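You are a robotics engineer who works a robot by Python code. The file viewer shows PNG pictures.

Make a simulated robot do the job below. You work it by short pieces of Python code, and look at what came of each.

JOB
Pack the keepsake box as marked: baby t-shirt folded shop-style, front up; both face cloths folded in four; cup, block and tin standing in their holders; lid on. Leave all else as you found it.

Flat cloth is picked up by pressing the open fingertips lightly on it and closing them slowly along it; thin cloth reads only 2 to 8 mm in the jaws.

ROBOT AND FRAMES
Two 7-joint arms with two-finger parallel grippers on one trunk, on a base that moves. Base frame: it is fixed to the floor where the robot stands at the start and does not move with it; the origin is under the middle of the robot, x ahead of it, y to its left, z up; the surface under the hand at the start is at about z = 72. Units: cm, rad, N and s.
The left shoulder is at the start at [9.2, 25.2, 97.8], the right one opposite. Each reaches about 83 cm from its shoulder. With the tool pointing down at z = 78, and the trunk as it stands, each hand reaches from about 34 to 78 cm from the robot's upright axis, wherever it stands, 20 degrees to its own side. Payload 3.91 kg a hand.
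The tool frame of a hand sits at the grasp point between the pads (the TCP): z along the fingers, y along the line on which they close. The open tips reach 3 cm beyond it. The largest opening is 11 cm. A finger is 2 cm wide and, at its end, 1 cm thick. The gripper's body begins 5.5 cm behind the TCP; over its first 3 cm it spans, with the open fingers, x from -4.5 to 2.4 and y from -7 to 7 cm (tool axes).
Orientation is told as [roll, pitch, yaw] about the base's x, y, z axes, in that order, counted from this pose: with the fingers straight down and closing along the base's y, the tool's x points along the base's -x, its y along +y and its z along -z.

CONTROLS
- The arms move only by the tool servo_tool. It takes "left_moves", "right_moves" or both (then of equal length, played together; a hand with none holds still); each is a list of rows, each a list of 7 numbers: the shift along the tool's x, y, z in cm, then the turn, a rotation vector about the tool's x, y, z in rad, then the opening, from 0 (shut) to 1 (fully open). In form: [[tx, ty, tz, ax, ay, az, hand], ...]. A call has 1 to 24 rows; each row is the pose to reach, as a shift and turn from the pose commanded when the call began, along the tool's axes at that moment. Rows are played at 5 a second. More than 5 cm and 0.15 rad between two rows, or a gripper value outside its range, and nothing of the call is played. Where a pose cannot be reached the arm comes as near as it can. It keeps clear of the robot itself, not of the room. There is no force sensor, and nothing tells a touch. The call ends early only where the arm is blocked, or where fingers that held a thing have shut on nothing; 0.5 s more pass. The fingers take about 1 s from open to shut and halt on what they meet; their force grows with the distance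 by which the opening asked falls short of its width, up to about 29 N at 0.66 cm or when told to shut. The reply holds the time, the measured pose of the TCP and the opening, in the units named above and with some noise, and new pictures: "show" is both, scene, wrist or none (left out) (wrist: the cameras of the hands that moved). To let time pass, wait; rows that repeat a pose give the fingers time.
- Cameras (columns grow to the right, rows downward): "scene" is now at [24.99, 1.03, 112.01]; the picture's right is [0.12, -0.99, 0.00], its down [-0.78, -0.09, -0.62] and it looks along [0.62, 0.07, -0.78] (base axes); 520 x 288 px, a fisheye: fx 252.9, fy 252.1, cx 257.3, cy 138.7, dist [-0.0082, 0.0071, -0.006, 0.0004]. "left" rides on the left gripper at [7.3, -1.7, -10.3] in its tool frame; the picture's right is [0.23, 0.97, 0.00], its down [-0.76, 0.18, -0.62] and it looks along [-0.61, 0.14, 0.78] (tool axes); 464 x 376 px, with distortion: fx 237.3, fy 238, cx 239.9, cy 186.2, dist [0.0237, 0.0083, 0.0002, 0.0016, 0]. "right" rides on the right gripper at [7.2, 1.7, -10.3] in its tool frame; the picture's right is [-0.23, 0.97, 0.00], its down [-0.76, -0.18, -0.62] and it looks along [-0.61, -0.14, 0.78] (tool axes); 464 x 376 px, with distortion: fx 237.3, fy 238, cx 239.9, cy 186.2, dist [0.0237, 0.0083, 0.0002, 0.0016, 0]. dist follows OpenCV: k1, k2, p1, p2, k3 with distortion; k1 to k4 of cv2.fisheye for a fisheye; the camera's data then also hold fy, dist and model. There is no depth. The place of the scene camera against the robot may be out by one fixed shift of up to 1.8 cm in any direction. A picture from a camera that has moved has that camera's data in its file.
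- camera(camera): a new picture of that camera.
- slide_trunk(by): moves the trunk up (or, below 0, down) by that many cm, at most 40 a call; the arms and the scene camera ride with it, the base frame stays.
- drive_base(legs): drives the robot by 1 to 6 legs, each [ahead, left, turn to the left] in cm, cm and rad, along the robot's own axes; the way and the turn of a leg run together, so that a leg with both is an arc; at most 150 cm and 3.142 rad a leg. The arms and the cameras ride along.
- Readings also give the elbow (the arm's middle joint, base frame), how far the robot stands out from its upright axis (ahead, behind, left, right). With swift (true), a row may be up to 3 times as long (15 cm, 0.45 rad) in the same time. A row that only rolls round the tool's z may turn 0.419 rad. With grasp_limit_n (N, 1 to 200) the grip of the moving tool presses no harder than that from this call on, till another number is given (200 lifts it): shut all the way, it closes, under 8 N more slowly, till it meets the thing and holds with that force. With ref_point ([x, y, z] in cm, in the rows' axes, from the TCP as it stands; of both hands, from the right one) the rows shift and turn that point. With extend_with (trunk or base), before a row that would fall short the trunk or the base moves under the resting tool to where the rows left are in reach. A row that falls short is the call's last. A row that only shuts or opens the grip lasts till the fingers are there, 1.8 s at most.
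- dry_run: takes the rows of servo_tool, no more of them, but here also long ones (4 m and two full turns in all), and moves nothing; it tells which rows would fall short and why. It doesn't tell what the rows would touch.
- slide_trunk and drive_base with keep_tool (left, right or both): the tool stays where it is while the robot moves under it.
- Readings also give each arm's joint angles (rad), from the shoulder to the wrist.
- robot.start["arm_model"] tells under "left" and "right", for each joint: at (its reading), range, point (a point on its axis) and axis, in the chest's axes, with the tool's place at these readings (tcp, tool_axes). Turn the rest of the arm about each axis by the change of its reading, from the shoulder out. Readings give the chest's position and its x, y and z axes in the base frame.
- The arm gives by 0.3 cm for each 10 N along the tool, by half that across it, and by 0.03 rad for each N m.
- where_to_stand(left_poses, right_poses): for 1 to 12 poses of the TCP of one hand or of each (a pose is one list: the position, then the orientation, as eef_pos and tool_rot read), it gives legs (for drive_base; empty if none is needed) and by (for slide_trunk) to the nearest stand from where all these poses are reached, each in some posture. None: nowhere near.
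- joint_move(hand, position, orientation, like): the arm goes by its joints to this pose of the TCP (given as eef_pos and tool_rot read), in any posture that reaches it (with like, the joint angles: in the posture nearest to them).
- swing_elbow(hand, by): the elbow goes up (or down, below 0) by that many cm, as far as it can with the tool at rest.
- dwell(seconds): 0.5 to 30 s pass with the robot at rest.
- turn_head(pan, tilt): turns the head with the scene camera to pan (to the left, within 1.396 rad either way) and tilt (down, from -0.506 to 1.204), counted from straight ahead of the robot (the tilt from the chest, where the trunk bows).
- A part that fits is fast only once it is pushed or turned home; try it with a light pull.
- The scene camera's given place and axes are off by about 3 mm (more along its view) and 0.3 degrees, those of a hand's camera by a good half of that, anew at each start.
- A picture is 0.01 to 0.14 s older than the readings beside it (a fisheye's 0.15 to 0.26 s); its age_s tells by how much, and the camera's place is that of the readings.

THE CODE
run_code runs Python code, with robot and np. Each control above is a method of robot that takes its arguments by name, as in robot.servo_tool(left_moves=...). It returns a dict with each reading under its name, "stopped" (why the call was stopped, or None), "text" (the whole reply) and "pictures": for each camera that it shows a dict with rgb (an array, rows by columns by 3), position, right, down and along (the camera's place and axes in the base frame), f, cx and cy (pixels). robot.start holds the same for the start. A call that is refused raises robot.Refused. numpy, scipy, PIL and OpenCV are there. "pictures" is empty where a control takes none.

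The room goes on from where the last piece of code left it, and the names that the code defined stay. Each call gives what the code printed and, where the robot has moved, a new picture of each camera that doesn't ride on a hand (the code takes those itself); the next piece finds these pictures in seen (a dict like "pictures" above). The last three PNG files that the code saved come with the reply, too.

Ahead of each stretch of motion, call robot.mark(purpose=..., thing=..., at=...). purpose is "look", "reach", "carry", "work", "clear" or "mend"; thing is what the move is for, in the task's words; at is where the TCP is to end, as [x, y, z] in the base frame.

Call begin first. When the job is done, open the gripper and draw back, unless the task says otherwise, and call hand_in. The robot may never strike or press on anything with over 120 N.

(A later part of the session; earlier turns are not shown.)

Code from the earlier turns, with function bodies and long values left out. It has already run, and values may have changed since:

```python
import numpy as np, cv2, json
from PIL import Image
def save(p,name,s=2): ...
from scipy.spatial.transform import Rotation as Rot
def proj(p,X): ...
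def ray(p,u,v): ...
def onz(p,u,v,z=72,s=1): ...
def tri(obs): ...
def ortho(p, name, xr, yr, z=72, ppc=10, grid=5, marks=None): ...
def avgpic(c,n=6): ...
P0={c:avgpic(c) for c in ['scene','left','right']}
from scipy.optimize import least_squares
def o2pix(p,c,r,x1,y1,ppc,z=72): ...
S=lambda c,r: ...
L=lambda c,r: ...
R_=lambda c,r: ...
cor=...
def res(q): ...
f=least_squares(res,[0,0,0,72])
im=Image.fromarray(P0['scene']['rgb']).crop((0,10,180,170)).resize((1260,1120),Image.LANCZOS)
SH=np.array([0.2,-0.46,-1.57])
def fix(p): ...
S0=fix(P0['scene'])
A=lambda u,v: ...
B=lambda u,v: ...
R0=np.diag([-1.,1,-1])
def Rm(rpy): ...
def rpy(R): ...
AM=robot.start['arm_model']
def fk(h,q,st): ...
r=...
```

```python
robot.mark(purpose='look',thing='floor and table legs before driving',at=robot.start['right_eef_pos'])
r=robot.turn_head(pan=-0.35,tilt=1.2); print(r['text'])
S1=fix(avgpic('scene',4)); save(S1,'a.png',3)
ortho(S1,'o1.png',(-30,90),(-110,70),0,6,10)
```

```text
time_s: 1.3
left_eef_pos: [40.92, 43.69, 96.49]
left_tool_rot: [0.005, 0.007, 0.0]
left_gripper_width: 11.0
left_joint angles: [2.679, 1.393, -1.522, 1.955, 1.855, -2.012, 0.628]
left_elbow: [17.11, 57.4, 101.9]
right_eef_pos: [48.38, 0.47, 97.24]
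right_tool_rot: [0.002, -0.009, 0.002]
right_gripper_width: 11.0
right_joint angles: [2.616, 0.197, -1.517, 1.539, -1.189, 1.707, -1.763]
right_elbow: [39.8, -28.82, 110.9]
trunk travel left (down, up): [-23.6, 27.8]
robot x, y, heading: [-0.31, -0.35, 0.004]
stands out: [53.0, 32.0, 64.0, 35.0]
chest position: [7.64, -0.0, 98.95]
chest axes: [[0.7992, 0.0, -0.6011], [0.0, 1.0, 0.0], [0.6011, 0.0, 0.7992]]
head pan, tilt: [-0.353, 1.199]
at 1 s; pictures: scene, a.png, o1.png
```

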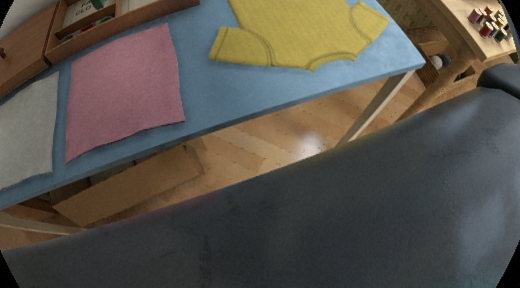

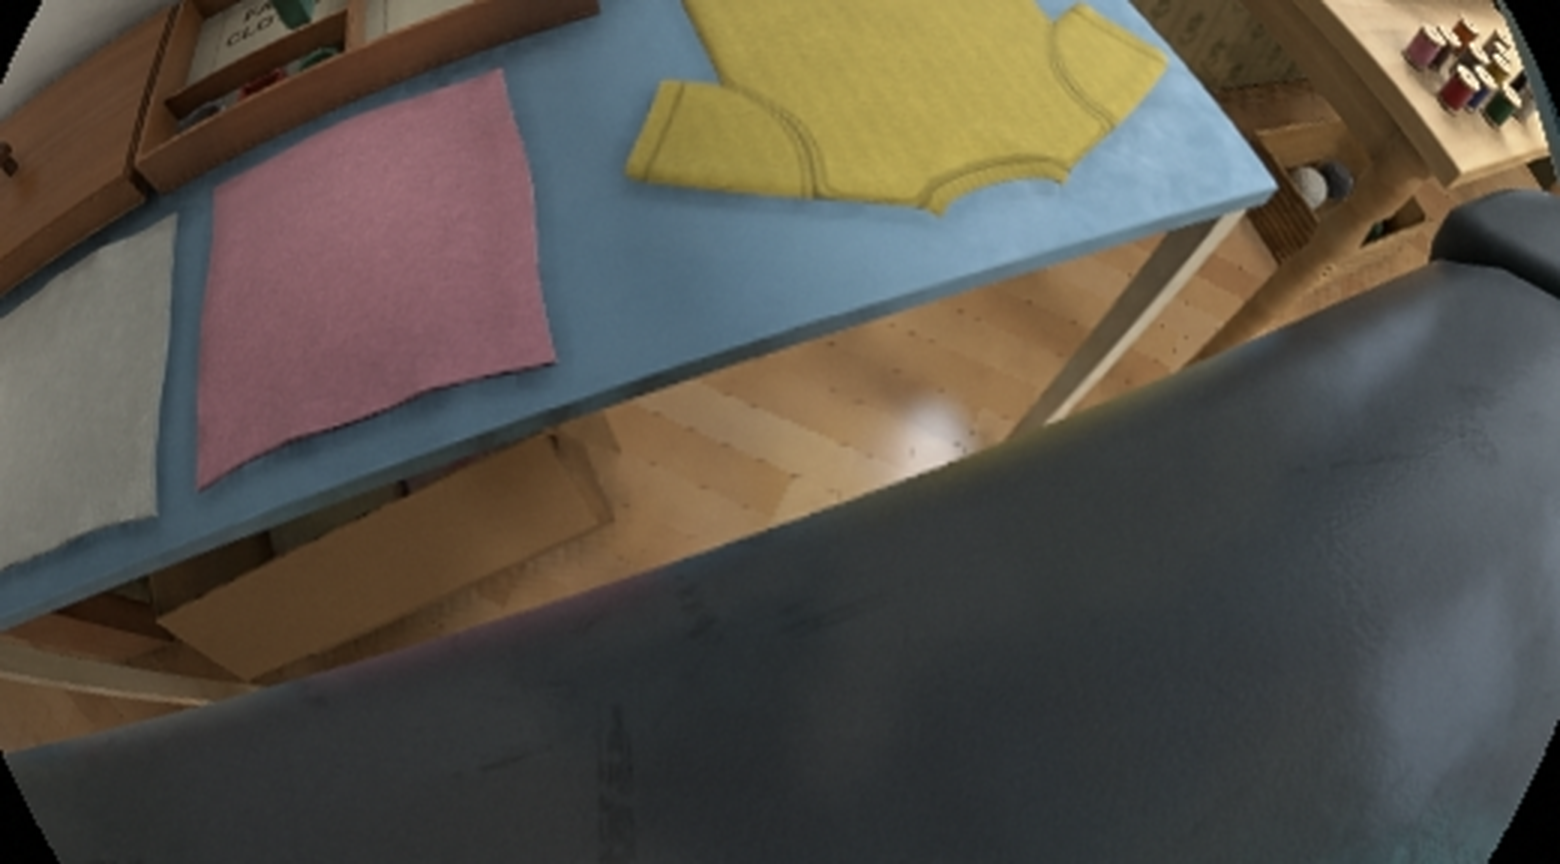

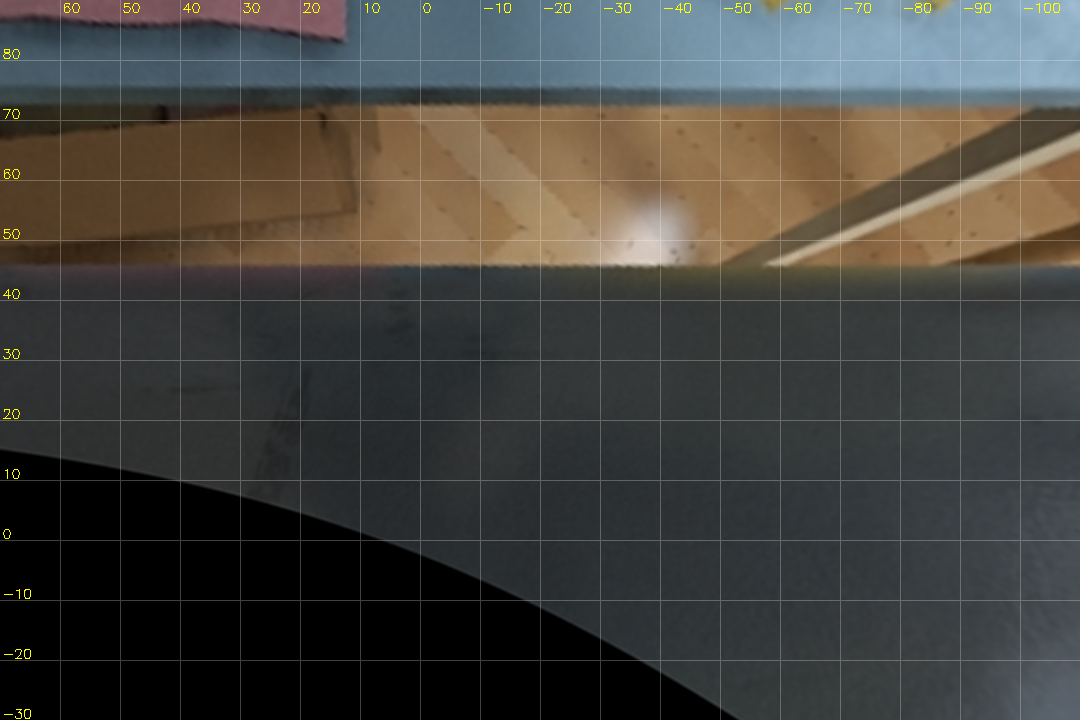

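```python
for pit in [0,-0.4]:
  for x in [66,70,72,74,76,78,80,82,84,86,88,90,92,94]:
    r=robot.where_to_stand(right_poses=[[x,-25,75,0,pit,0]])
    print(pit,x,r.get('legs'),r.get('by'))
def rows_abs(p0,Rc,poses):
    out=[]
    for p,R,g in poses:
        out.append([float(v) for v in list(Rc.T@(np.array(p)-p0))+list(Rot.from_matrix(Rc.T@R).as_rotvec())+[g]])
    return out
st=robot.start
for x in [72,76,80,84,88]:
    print(x,robot.dry_run(right_moves=rows_abs(np.array(st['right_eef_pos']),Rm(st['right_tool_rot']),[([x,-25,75],Rm([0,0,0]),1)]))['text'])
```

```text
0 66 [[7.5, 0.0, 0.0]] 0.0
0 70 [[7.5, 0.0, 0.0]] -10.0
0 72 [[15.0, 0.0, 0.0]] 0.0
0 74 [[15.0, 0.0, 0.0]] 0.0
0 76 [[15.0, 0.0, 0.0]] 0.0
0 78 [[15.0, 0.0, 0.0]] -10.0
0 80 [[22.5, 0.0, 0.0]] 0.0
0 82 [[22.5, 0.0, 0.0]] 0.0
0 84 [[22.5, 0.0, 0.0]] -10.0
0 86 [[30.0, -7.5, 0.0]] 0.0
0 88 [[30.0, -7.5, 0.0]] 0.0
0 90 [[30.0, -7.5, 0.0]] 0.0
0 92 [[30.0, -7.5, 0.0], [0.0, 0.0, 0.262]] 0.0
0 94 [[30.0, -7.5, 0.0], [0.0, 0.0, 0.262]] 0.0
-0.4 66 [] 0.0
-0.4 70 [] -10.0
-0.4 72 [[7.5, 0.0, 0.0]] 0.0
-0.4 74 [[7.5, 0.0, 0.0]] 0.0
-0.4 76 [[7.5, 0.0, 0.0]] -10.0
-0.4 78 [[7.5, 0.0, 0.0]] -10.0
-0.4 80 [[15.0, 0.0, 0.0]] 0.0
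-0.4 82 [[15.0, 0.0, 0.0]] 0.0
-0.4 84 [[15.0, 0.0, 0.0]] -10.0
-0.4 86 [[22.5, 0.0, 0.0]] 0.0
-0.4 88 [[22.5, 0.0, 0.0]] 0.0
-0.4 90 [[22.5, 0.0, 0.0]] 0.0
-0.4 92 [[22.5, 0.0, 0.0]] -10.0
-0.4 94 [[30.0, -7.5, 0.0]] 0.0
72 every row is in reach
76 right hand would fall short: row 1 (row 1: joint 7 at its end (1 is at the shoulder); short by 3.7 cm and 0.0 rad; the last pose is in reach with the trunk moved by -10.0 cm; with extend_with the robot looks for a place from which the rows are in reach)
80 right hand would fall short: row 1 (row 1: the arm is stretched; short by 9.7 cm and 0.0 rad; no clear posture reaches the last pose from here; it does with the base 10.0 cm ahead and 0.0 to the left and the trunk moved by -15.0; with extend_with the robot looks for a place from which the rows are in reach)
84 right hand would fall short: row 1 (row 1: the arm is stretched; short by 15.1 cm and 0.0 rad; no clear posture reaches the last pose from here; it does with the base 20.0 cm ahead and 0.0 to the left; with extend_with the robot looks for a place from which the rows are in reach)
88 right hand would fall short: row 1 (row 1: the arm is stretched; short by 20.2 cm and 0.0 rad; no clear posture reaches the last pose from here; it does with the base 20.0 cm ahead and 0.0 to the left; with extend_with the robot looks for a place from which the rows are in reach)
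at 1 s; pictures: scene
```

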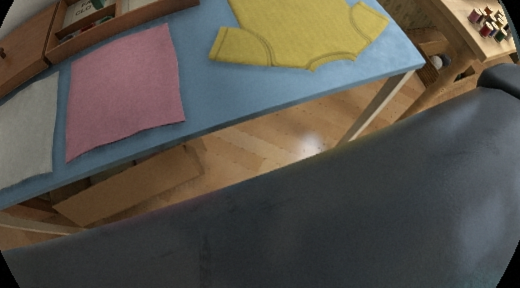

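```python
p=avgpic('right',12)
Image.fromarray(p['rgb']).crop((0,60,240,240)).resize((1440,1080),Image.BICUBIC).rotate(180).save('a.png')
p=avgpic('left',12)
Image.fromarray(p['rgb']).crop((60,20,400,240)).resize((1530,990),Image.BICUBIC).rotate(180).save('b.png')
ortho(S1,'o1.png',(38,72),(-52,0),72.2,28,5)
```

```text
at 1 s; pictures: a.png, b.png, o1.png
```

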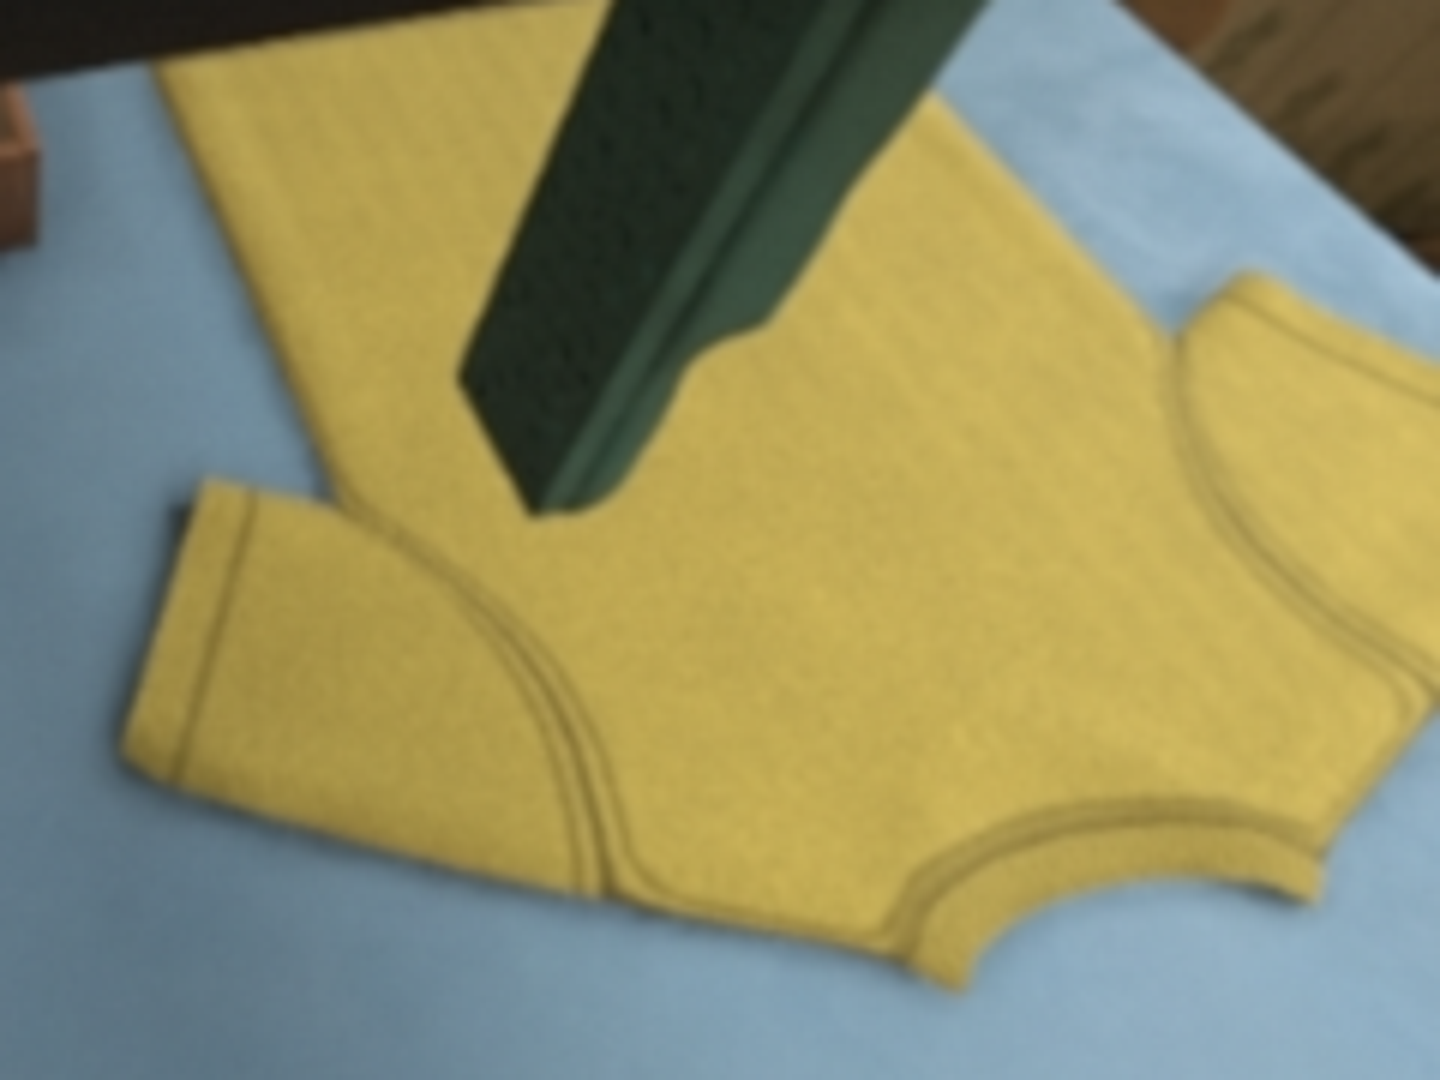

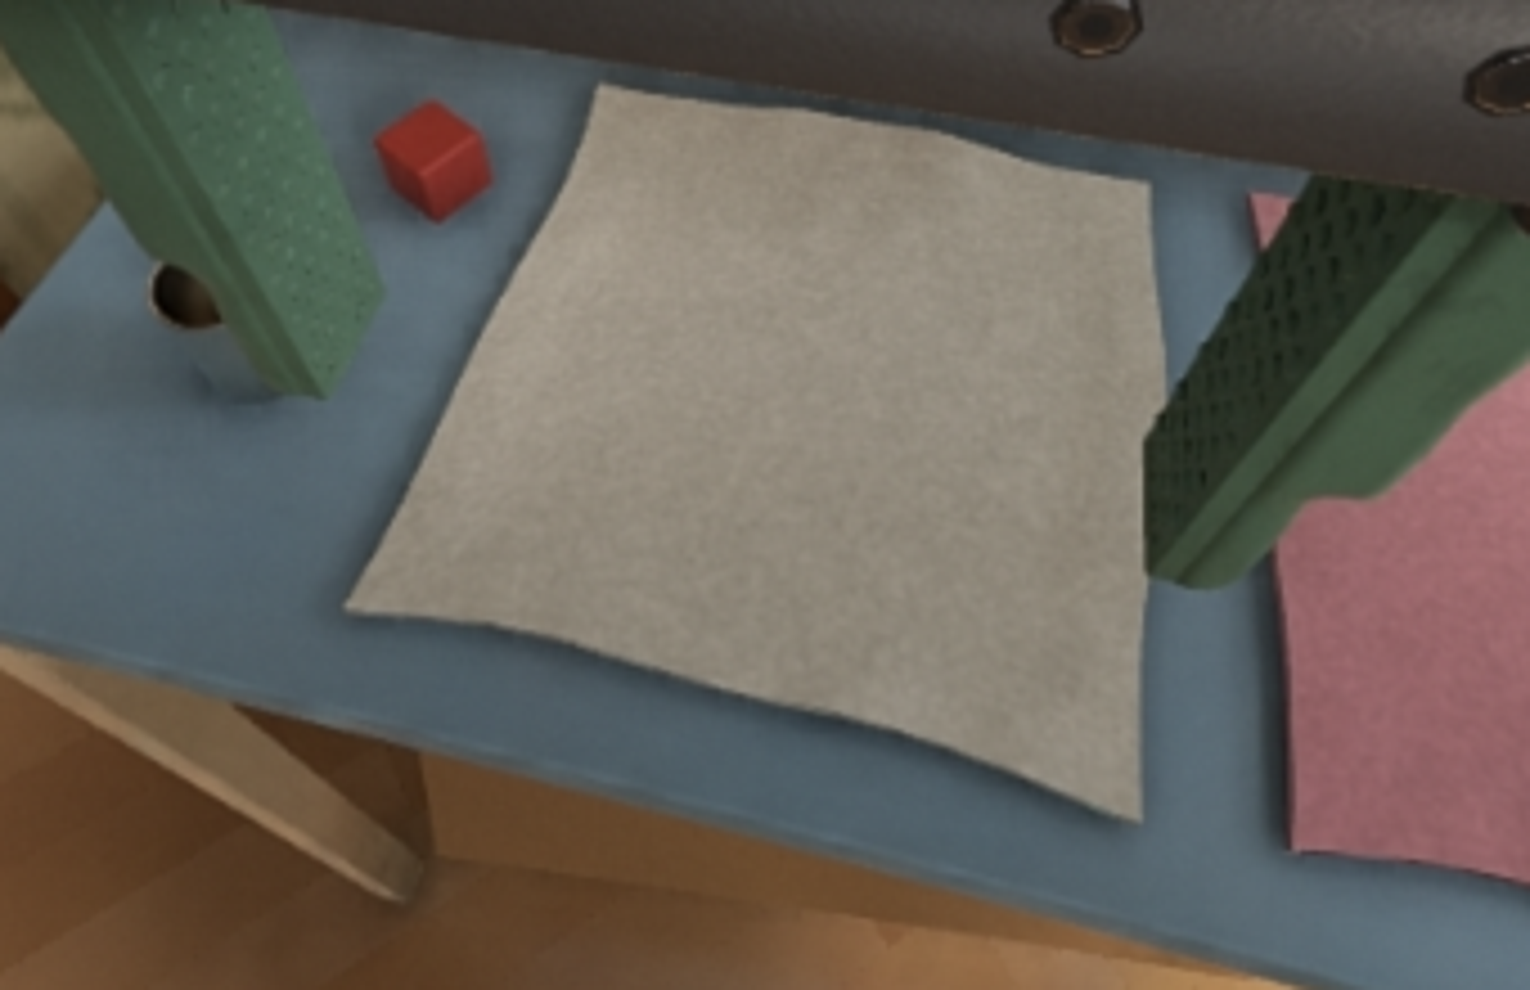

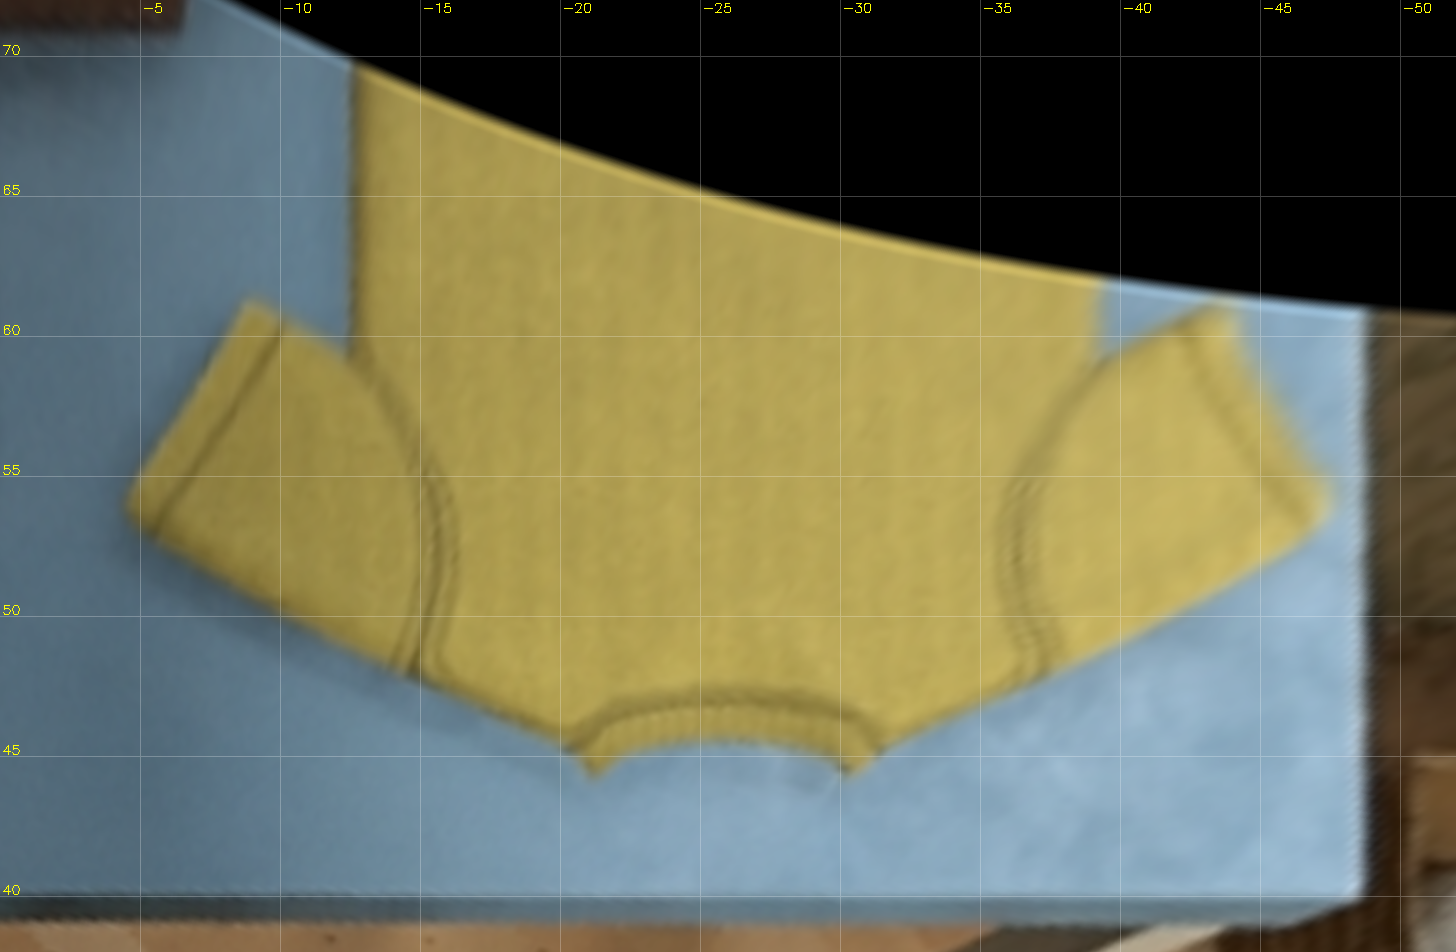

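```python
from scipy.spatial.transform import Slerp
from scipy.interpolate import PchipInterpolator
ST=dict(r) if 'left_eef_pos' in r else dict(robot.start)
CMD={}
def sync(st=None,hands=('left','right')):
    st=st or ST
    for h in hands:
        g=CMD[h][2] if h in CMD else 1.0
        CMD[h]=(np.array(st[h+'_eef_pos'],float),Rm(st[h+'_tool_rot']),g)
sync(robot.start)
def upd(r,show=True):
    global ST
    if 'left_eef_pos' in r: ST=dict(r)
    if show:
        print('t',r.get('time_s'),'stopped',r.get('stopped'))
        for h in ['left','right']:
            print(' ',h,r[h+'_eef_pos'],r[h+'_tool_rot'],'w',r[h+'_gripper_width'],'q',r[h+'_joint angles'],'el',r[h+'_elbow'])
        ex=[l for l in r['text'].split('\n') if not l.startswith(('time_s','left_','right_','trunk','stands','chest axes','head pan'))]
        print(' ',ex)
    return r
def W(p,o=None,g=None,tip=False):
    # waypoint; o rpy or matrix; g opening in cm; tip: p is the place of the finger tips
    R=None if o is None else (np.array(o) if np.ndim(o)==2 else Rm(o))
    p=np.array(p,float)
    if tip: p=p-3*R[:,2]
    return (p,R,None if g is None else g/11.)
def plan(wl=None,wr=None,v=4.0,w=0.13,n=None,ease=True):
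    hs={h:x for h,x in (('left',wl),('right',wr)) if x}
    K={}
    for h,x in hs.items():
        k=[CMD[h]]
        for p,R,g in x: k.append((p,k[-1][1] if R is None else R,k[-1][2] if g is None else g))
        K[h]=k
    m=len(next(iter(K.values())))
    vs=v if np.ndim(v) else [v]*(m-1)
    T=[0]
    for i in range(1,m):
        d=max(max(np.linalg.norm(k[i][0]-k[i-1][0])/vs[i-1],Rot.from_matrix(k[i-1][1].T@k[i][1]).magnitude()/w,abs(k[i][2]-k[i-1][2])/0.3,0.3) for k in K.values())
        T.append(T[-1]+d)
    T=np.array(T); N=n or int(np.ceil(T[-1]+(1 if ease else 0)))
    while True:
        dt=np.ones(N)
        if ease and N>3: dt[0]=.6; dt[-1]=.5
        ts=np.cumsum(dt)/dt.sum()*T[-1]; ts[-1]=T[-1]; out={}; ok=True
        for h,k in K.items():
            P_=PchipInterpolator(T,np.array([a[0] for a in k]))(ts)
            Rs=Slerp(T,Rot.from_matrix([a[1] for a in k]))(ts).as_matrix()
            G=np.interp(ts,T,[a[2] for a in k])
            out[h]=list(zip(P_,Rs,G)); pr=k[0]
            for q in out[h]:
                if np.linalg.norm(q[0]-pr[0])>4.9 or Rot.from_matrix(pr[1].T@q[1]).magnitude()>0.147: ok=False
                pr=q
        if ok: return out
        N+=1
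def play(out,show='none',quiet=False,**kw):
    N=len(next(iter(out.values()))); nc=int(np.ceil(N/24)); 
    idx=np.array_split(np.arange(N),nc)
    for ii in idx:
        a={h+'_moves':rows_abs(CMD[h][0],CMD[h][1],[out[h][i] for i in ii]) for h in out}
        r=robot.servo_tool(show=show,**a,**kw)
        for h in out: CMD[h]=out[h][ii[-1]]
        bad=r['stopped'] or 'short' in r['text']
        upd(r,show=bool(bad) or (ii is idx[-1] and not quiet))
        if bad:
            print('!!!',r['text']); sync(r,list(out)); raise RuntimeError('stopped')
    return r
def dry(out,step=1):
    N=len(next(iter(out.values()))); ii=np.unique(np.linspace(0,N-1,min(N,24)).round().astype(int))
    a={h+'_moves':rows_abs(CMD[h][0],CMD[h][1],[out[h][i] for i in ii]) for h in out}
    t=robot.dry_run(**a)['text']; print(N,'rows:',t); return 'every row is in reach' in t
def go(wl=None,wr=None,v=4.0,w=0.13,n=None,ease=True,check=True,**kw):
    out=plan(wl,wr,v,w,n,ease)
    if check and not dry(out): raise RuntimeError('dry run failed')
    return play(out,**kw)
robot.mark(purpose='look',thing='room for the base, on the way to the t-shirt',at=[41,5,90])
go(wr=[W([41,5,90],[0,0.25,0],6)])
p=avgpic('right',3); save(p,'a.png',2); ortho(p,'o1.png',(-10,70),(-70,70),20,8,10)
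```

```text
4 rows: every row is in reach
t 2.6 stopped None
  left [40.91, 43.68, 96.5] [0.005, 0.007, 0.0] w 11.0 q [2.679, 1.393, -1.522, 1.955, 1.855, -2.012, 0.628] el [17.11, 57.4, 101.9]
  right [40.94, 5.0, 90.01] [0.0, 0.248, 0.002] w 6.01 q [2.459, 0.098, -1.524, 1.623, -1.077, 1.635, -1.592] el [41.58, -25.5, 105.99]
  ["right joints allow a turn about the tool's z of: [2.443, -1.396]", 'robot x, y, heading: [-0.31, -0.35, 0.004]', 'chest position: [7.64, -0.01, 98.96]']
at 3 s; pictures: scene, a.png, o1.png
```

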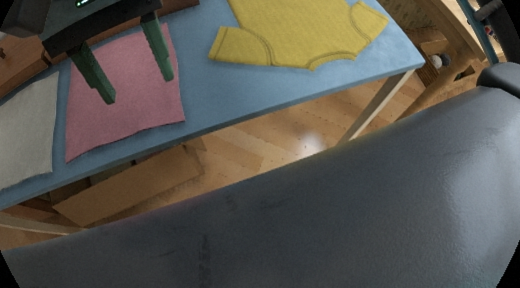

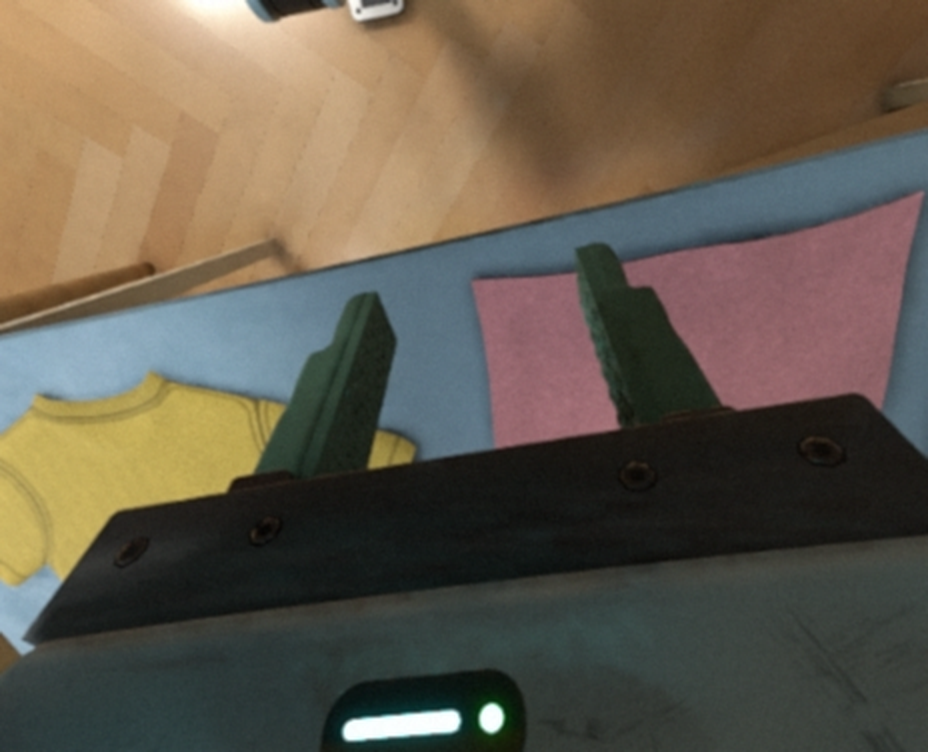

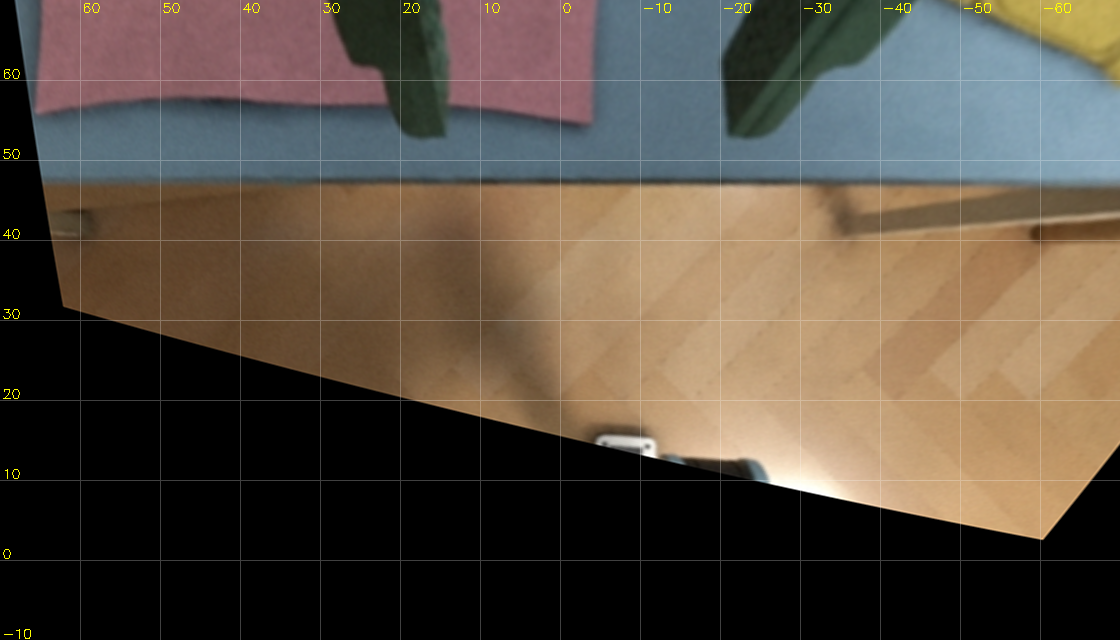

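```python
robot.mark(purpose='reach',thing='baby t-shirt',at=[53,-20,90])
r=upd(robot.drive_base(legs=[[12,-25,0]])); sync()
r=upd(robot.turn_head(pan=0,tilt=0.98),False)
S2=fix(avgpic('scene',5)); save(S2,'a.png',3)
ortho(S2,'o1.png',(35,100),(-55,35),72.2,15,5)
print(S2['position'],r['text'])
```

```text
t 5.5 stopped None
  left [53.35, 18.05, 96.48] [0.005, 0.007, -0.003] w 11.0 q [2.679, 1.393, -1.522, 1.955, 1.855, -2.012, 0.628] el [29.5, 31.8, 101.91]
  right [53.2, -20.64, 90.04] [0.0, 0.248, -0.004] w 6.01 q [2.459, 0.099, -1.524, 1.621, -1.077, 1.635, -1.593] el [53.72, -51.21, 105.99]
  ['robot x, y, heading: [12.27, -25.42, -0.006]', 'chest position: [19.87, -25.5, 98.97]']
[ 36.84 -26.1  109.73] time_s: 6.7
left_eef_pos: [53.33, 18.0, 96.5]
left_tool_rot: [0.005, 0.007, -0.003]
left_gripper_width: 11.0
left_joint angles: [2.679, 1.393, -1.522, 1.955, 1.855, -2.012, 0.628]
left_elbow: [29.5, 31.8, 101.91]
right_eef_pos: [53.2, -20.72, 90.04]
right_tool_rot: [0.0, 0.248, -0.004]
right_gripper_width: 6.01
right_joint angles: [2.461, 0.099, -1.524, 1.621, -1.077, 1.635, -1.593]
right_elbow: [53.72, -51.21, 105.99]
trunk travel left (down, up): [-23.6, 27.8]
robot x, y, heading: [12.28, -25.45, -0.006]
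stands out: [52.0, 32.0, 64.0, 32.0]
chest position: [19.85, -25.56, 98.97]
chest axes: [[0.7992, -0.0036, -0.6011], [0.0045, 1.0, 0.0], [0.6011, -0.0027, 0.7992]]
head pan, tilt: [0.0, 0.981]
at 7 s; pictures: scene, a.png, o1.png
```

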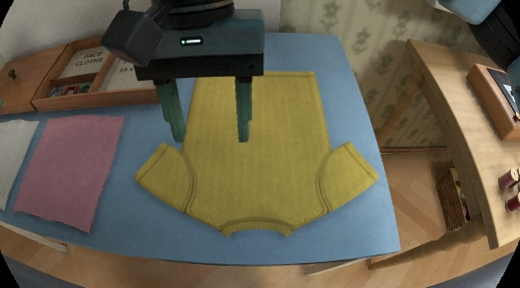

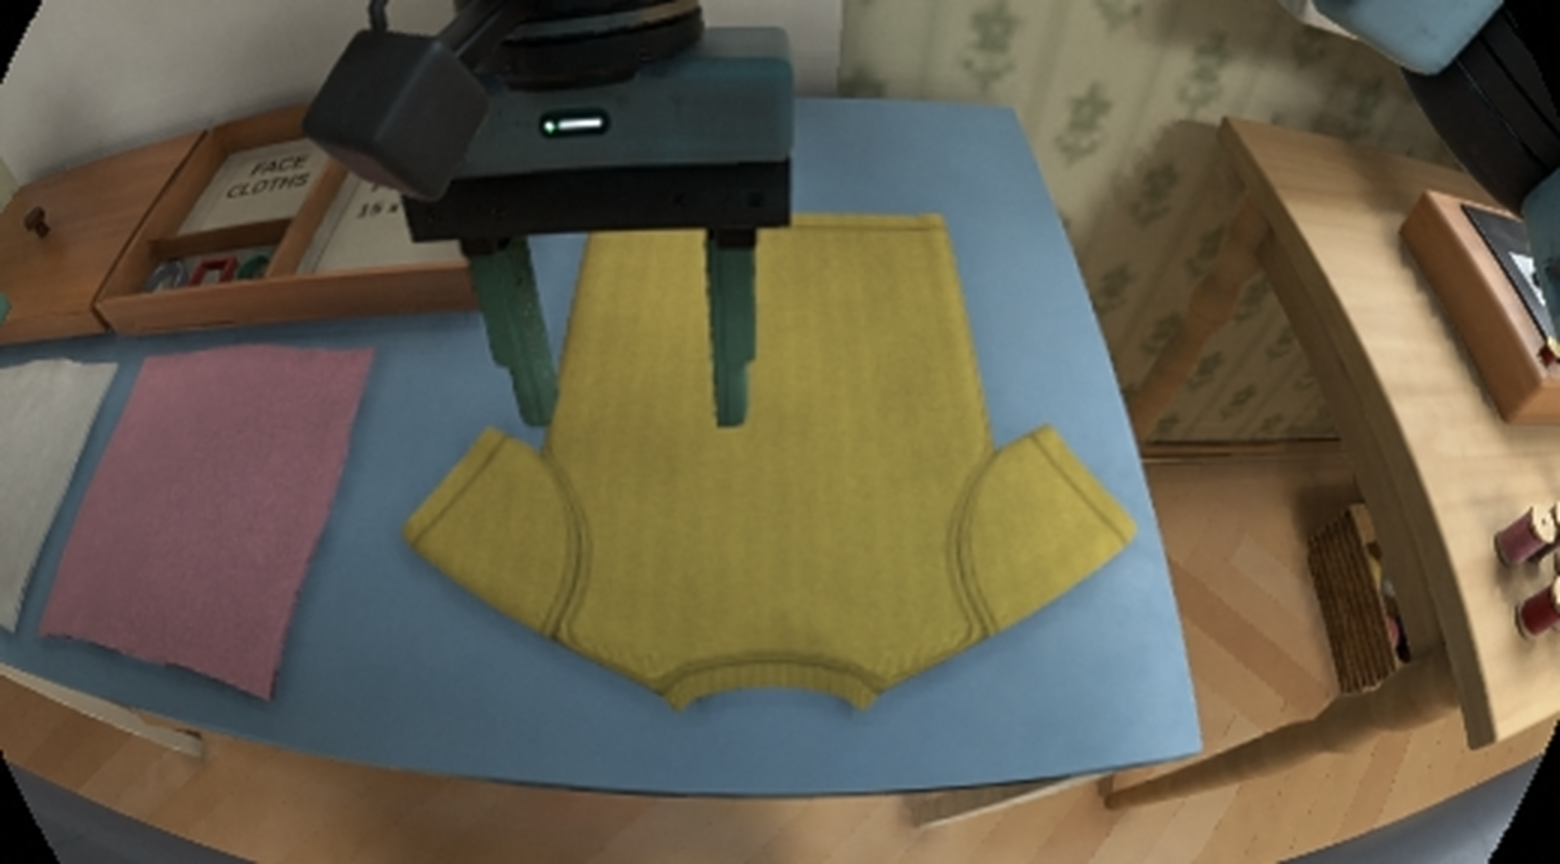

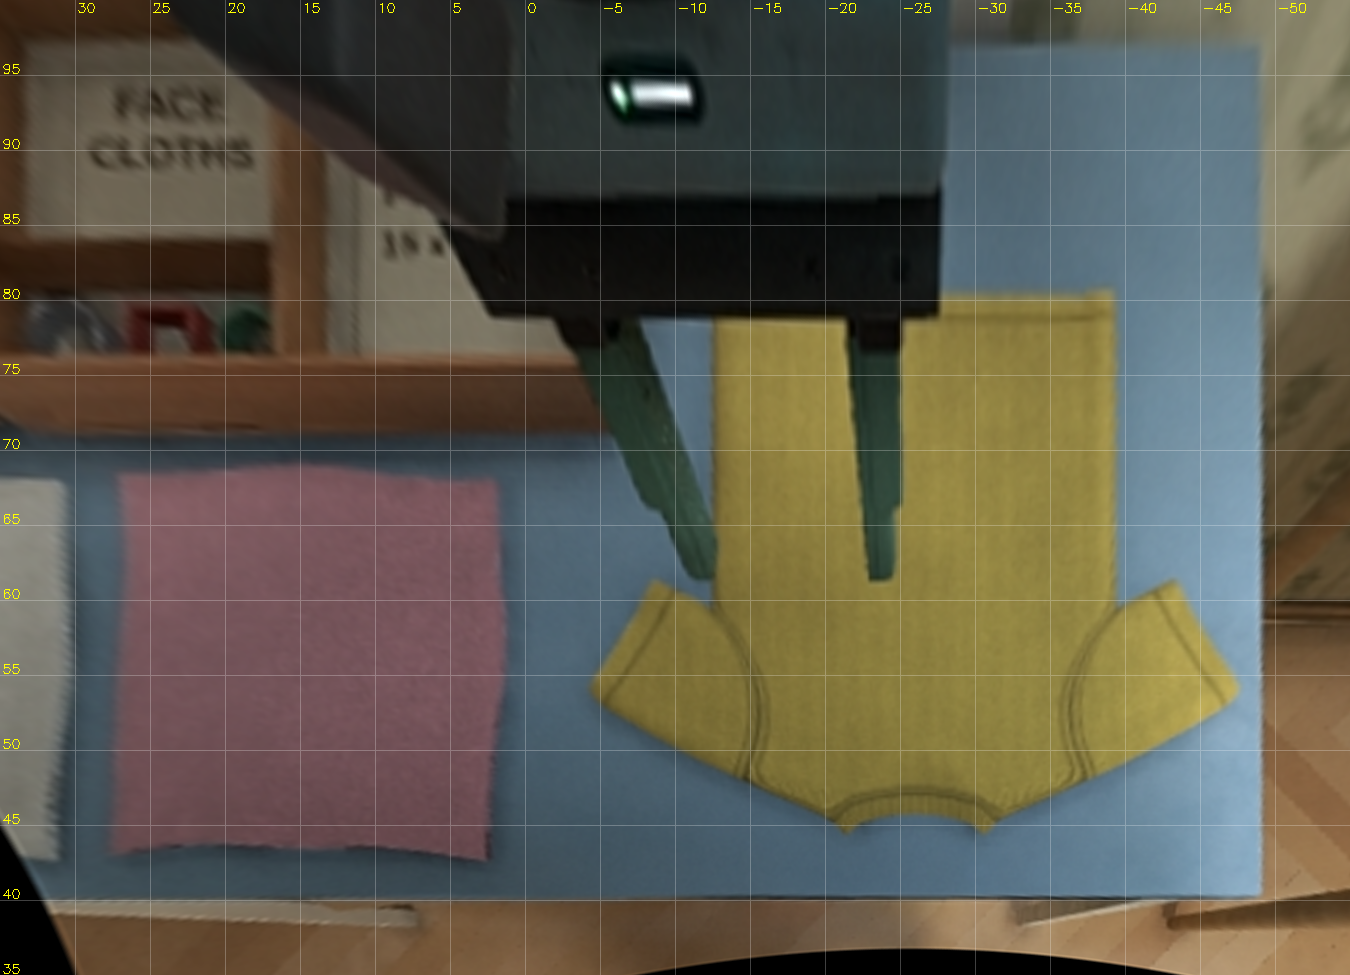

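```python
def dryw(wl=None,wr=None):
    a={}
    for h,x in (('left',wl),('right',wr)):
        if x: a[h+'_moves']=rows_abs(CMD[h][0],CMD[h][1],[(p,R,0.3 if g is None else g) for p,R,g in x])
    print(robot.dry_run(**a)['text'])
def Rt(roll=0,pitch=0,yaw=0):
    # yaw about the vertical first, then pitch about base y, then roll about base x
    return Rot.from_rotvec([roll,0,0]).as_matrix()@Rot.from_rotvec([0,pitch,0]).as_matrix()@Rot.from_rotvec([0,0,yaw]).as_matrix()@R0
for pit in [-0.15,-0.25,-0.35]:
    wl=[W([70,0,86],Rt(0,pit),tip=True),W([78,-14,78],Rt(0,pit),tip=True),W([78,-14,72.3],Rt(0,pit),tip=True),W([78,-18,76],Rt(.3,pit),tip=True),W([78,-21.5,73.3],Rt(.65,pit),tip=True),W([78,-24,78],Rt(.5,pit),tip=True)]
    wr=[W([55,-14,82],Rt(0,0),tip=True),W([55.3,-7,78],Rt(),tip=True),W([55.3,-7,72.3],Rt(),tip=True),W([55.3,-18,82],Rt(.3),tip=True),W([55.3,-28,73.5],Rt(.65),tip=True),W([55.3,-31,78],Rt(.5),tip=True)]
    dryw(wl,wr)
```

```text
left hand would fall short: row 5, 6 (row 5: the arm would meet the robot's body; short by 1.2 cm and 0.087 rad; no clear posture reaches the last pose from here; it does with the base 0.0 cm ahead and -10.0 to the left; it does with the tool turned by [-0.175, -0.157, -0.105] rad about the base axes; with extend_with the robot looks for a place from which the rows are in reach)
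right hand would fall short: row 2, 3 (row 2: the arm would meet the robot's body; short by 3.0 cm and 0.0 rad; another posture of the arm reaches the last pose; with extend_with the robot looks for a place from which the rows are in reach)
right hand would fall short: row 2, 3 (row 2: the arm would meet the robot's body; short by 3.0 cm and 0.0 rad; another posture of the arm reaches the last pose; with extend_with the robot looks for a place from which the rows are in reach)
right hand would fall short: row 2, 3 (row 2: the arm would meet the robot's body; short by 3.0 cm and 0.0 rad; another posture of the arm reaches the last pose; with extend_with the robot looks for a place from which the rows are in reach)
at 7 s; pictures: scene
```

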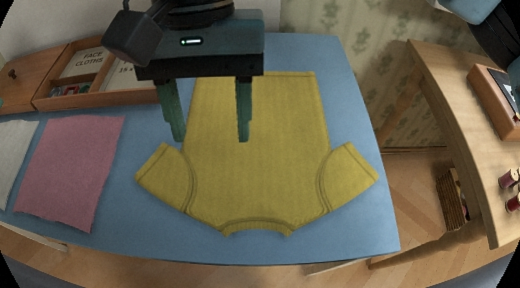

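```python
def Rl(yaw=0,lean=0,roll=0):
    # yaw about the vertical, lean about the closing line, then roll about base x
    return Rot.from_rotvec([roll,0,0]).as_matrix()@Rot.from_rotvec([0,0,yaw]).as_matrix()@Rot.from_rotvec([0,lean,0]).as_matrix()@R0
pit=-0.22
for yaw,lean in [(0,.15),(0,.25),(-.3,.15),(-.5,.1),(-.5,.2),(-.5,.3)]:
    print(yaw,lean)
    wl=[W([70,0,86],Rt(0,pit),tip=True),W([78,-14,78],Rt(0,pit),tip=True),W([78,-14,72.3],Rt(0,pit),tip=True),W([78,-18,76],Rt(.3,pit),tip=True),W([78,-21.5,73.3],Rt(.65,pit),tip=True),W([78,-24,78],Rt(.5,pit),tip=True)]
    wr=[W([55,-14,82],Rl(yaw,lean),tip=True),W([56,-7,78],Rl(yaw,lean),tip=True),W([56,-7,72.3],Rl(yaw,lean),tip=True),W([56,-18,82],Rl(yaw/2,lean/2,.3),tip=True),W([56,-28,73.5],Rl(0,0,.65),tip=True),W([56,-31,78],Rt(.5),tip=True)]
    dryw(wl,wr)
```

```text
0 0.15
right hand would fall short: row 2, 3, 4 (row 2: the arm would meet the robot's body; short by 4.9 cm and 0.0 rad; another posture of the arm reaches the last pose; with extend_with the robot looks for a place from which the rows are in reach)
0 0.25
left hand would fall short: row 2 (row 2: the arm would meet the other arm; short by 3.5 cm and 0.0 rad; the last pose is in reach with the trunk moved by -20.0 cm; with extend_with the robot looks for a place from which the rows are in reach)
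right hand would fall short: row 2 (row 2: the arm would meet the robot's body; short by 5.1 cm and 0.0 rad; another posture of the arm reaches the last pose; with extend_with the robot looks for a place from which the rows are in reach)
-0.3 0.15
left hand would fall short: row 5 (row 5: the arm would meet the robot's body; short by 0.6 cm and 0.035 rad; the last pose is in reach with the trunk moved by -20.0 cm; with extend_with the robot looks for a place from which the rows are in reach)
right hand would fall short: row 2, 3 (row 2: the arm would meet the robot's body; short by 3.9 cm and 0.0 rad; another posture of the arm reaches the last pose; with extend_with the robot looks for a place from which the rows are in reach)
-0.5 0.1
left hand would fall short: row 5 (row 5: the arm would meet the robot's body; short by 0.6 cm and 0.035 rad; the last pose is in reach with the trunk moved by -20.0 cm; with extend_with the robot looks for a place from which the rows are in reach)
right hand would fall short: row 2, 3 (row 2: the arm would meet the robot's body; short by 2.0 cm and 0.0 rad; another posture of the arm reaches the last pose; with extend_with the robot looks for a place from which the rows are in reach)
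-0.5 0.2
left hand would fall short: row 3 (row 3: the arm would meet the other arm; short by 1.1 cm and 0.0 rad; the last pose is in reach with the trunk moved by -20.0 cm; with extend_with the robot looks for a place from which the rows are in reach)
right hand would fall short: row 2, 3 (row 2: the arm would meet the robot's body; short by 2.9 cm and 0.0 rad; another posture of the arm reaches the last pose; with extend_with the robot looks for a place from which the rows are in reach)
-0.5 0.3
left hand would fall short: row 2, 3, 5 (row 2: the arm would meet the other arm; short by 3.8 cm and 0.0 rad; the last pose is in reach with the trunk moved by -20.0 cm; with extend_with the robot looks for a place from which the rows are in reach)
right hand would fall short: row 2 (row 2: the arm would meet the robot's body; short by 2.0 cm and 0.0 rad; another posture of the arm reaches the last pose; with extend_with the robot looks for a place from which the rows are in reach)
at 7 s; pictures: scene
```

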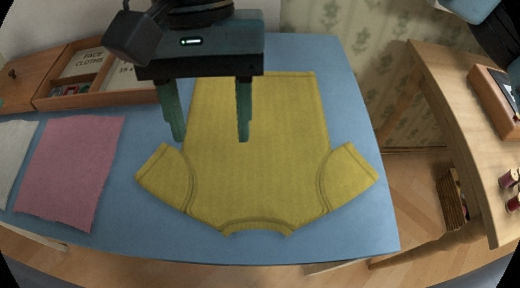

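```python
pit=-0.27
for yaw,lean in [(0,-.15),(0,-.27),(-.3,-.15),(-.5,-.1),(-.5,-.25),(.3,-.2),(.5,-.3)]:
    print(yaw,lean)
    wl=[W([70,0,86],Rt(0,pit),tip=True),W([78,-14,78],Rt(0,pit),tip=True),W([78,-14,72.3],Rt(0,pit),tip=True),W([78,-18,76],Rt(.3,pit),tip=True),W([78,-21.5,73.3],Rt(.65,pit),tip=True),W([78,-24,78],Rt(.5,pit),tip=True)]
    wr=[W([55,-14,82],Rl(yaw,lean),tip=True),W([56,-7,78],Rl(yaw,lean),tip=True),W([56,-7,72.3],Rl(yaw,lean),tip=True),W([56,-18,82],Rl(yaw/2,lean/2,.3),tip=True),W([56,-28,73.5],Rl(0,0,.65),tip=True),W([56,-31,78],Rt(.5),tip=True)]
    dryw(wl,wr)
```

```text
0 -0.15
right hand would fall short: row 2, 3 (row 2: the arm would meet the robot's body; short by 3.1 cm and 0.0 rad; another posture of the arm reaches the last pose; with extend_with the robot looks for a place from which the rows are in reach)
0 -0.27
right hand would fall short: row 2, 3 (row 2: the arm would meet the robot's body; short by 3.1 cm and 0.0 rad; another posture of the arm reaches the last pose; with extend_with the robot looks for a place from which the rows are in reach)
-0.3 -0.15
right hand would fall short: row 2, 3 (row 2: the arm would meet the robot's body; short by 4.1 cm and 0.0 rad; another posture of the arm reaches the last pose; with extend_with the robot looks for a place from which the rows are in reach)
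-0.5 -0.1
right hand would fall short: row 2, 3 (row 2: the arm would meet the robot's body; short by 4.1 cm and 0.0 rad; another posture of the arm reaches the last pose; with extend_with the robot looks for a place from which the rows are in reach)
-0.5 -0.25
right hand would fall short: row 2, 3 (row 2: the arm would meet the robot's body; short by 7.1 cm and 0.0 rad; another posture of the arm reaches the last pose; with extend_with the robot looks for a place from which the rows are in reach)
0.3 -0.2
right hand would fall short: row 2, 3 (row 2: the arm would meet the robot's body; short by 1.0 cm and 0.0 rad; another posture of the arm reaches the last pose; with extend_with the robot looks for a place from which the rows are in reach)
0.5 -0.3
every row is in reach
at 7 s; pictures: scene
```

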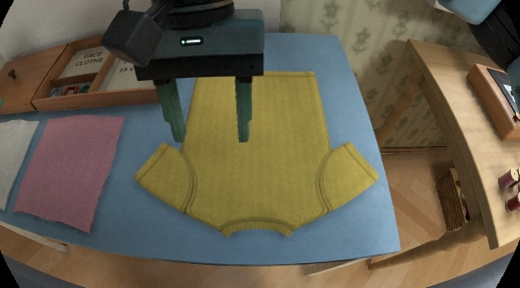

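```python
def T(p,R,g):
    # p: xy of the middle between the tips, z of the lowest tip corner
    p=np.array(p,float); p[2]+=abs(R[2,0])*1.0+abs(R[2,1])*(g/2+0.7)
    return W(p,R,g,tip=True)
RH=Rt(0,-0.25); RS=Rl(0.45,-0.3)
wl=[T([68,2,86],Rt(0,-.2),6),T([78.3,-14,77],RH,2.8),T([78.3,-14,72.3],RH,2.8),T([78.3,-18,75.5],Rt(.3,-.27),0),T([78.3,-21.3,72.9],Rt(.65,-.27),0),T([78.3,-24,78],Rt(.5,-.27),3)]
wr=[T([54,-14,82],Rl(.25,-.05),4),T([55.5,-6.8,77],RS,3),T([55.5,-6.8,72.3],RS,3),T([56,-18,82],Rl(0,-.2,.3),0),T([56,-28,73.2],Rl(-.3,-.1,.65),0),T([56,-31,78],Rl(-.3,-.1,.5),3)]
dryw(wl,wr)
robot.mark(purpose='reach',thing='baby t-shirt, left sleeve and hem corner',at=[55.5,-6.8,80])
go(wl[:2],wr[:2],v=4.3)
PL=avgpic('left',3); PR=avgpic('right',3)
ortho(PL,'o1.png',(68,86),(-26,-2),72.3,40,1 and 2)
ortho(PR,'o2.png',(44,66),(-20,4),72.3,40,2)
Image.fromarray(np.hstack([PL['rgb'][::-1,::-1],PR['rgb'][::-1,::-1]])).resize((1624,658),Image.LANCZOS).save('a.png')
```

```text
every row is in reach
12 rows: every row is in reach
t 10.4 stopped None
  left [77.49, -14.08, 80.09] [0.002, -0.25, -0.002] w 2.81 q [2.297, 0.401, -1.677, 1.388, 1.447, -1.377, 1.009] el [53.3, 9.79, 100.09]
  right [54.69, -7.26, 80.22] [-0.003, -0.302, 0.456] w 3.0 q [2.215, -0.232, -1.555, 1.553, -1.866, 1.518, -1.81] el [53.11, -40.3, 97.9]
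  ["left joints allow a turn about the tool's z of: [4.014, -1.92]", "right joints allow a turn about the tool's z of: [3.316, 0.0]", 'robot x, y, heading: [12.28, -25.45, -0.006]', 'chest position: [19.85, -25.54, 99.05]']
at 10 s; pictures: scene, o1.png, o2.png, a.png
```

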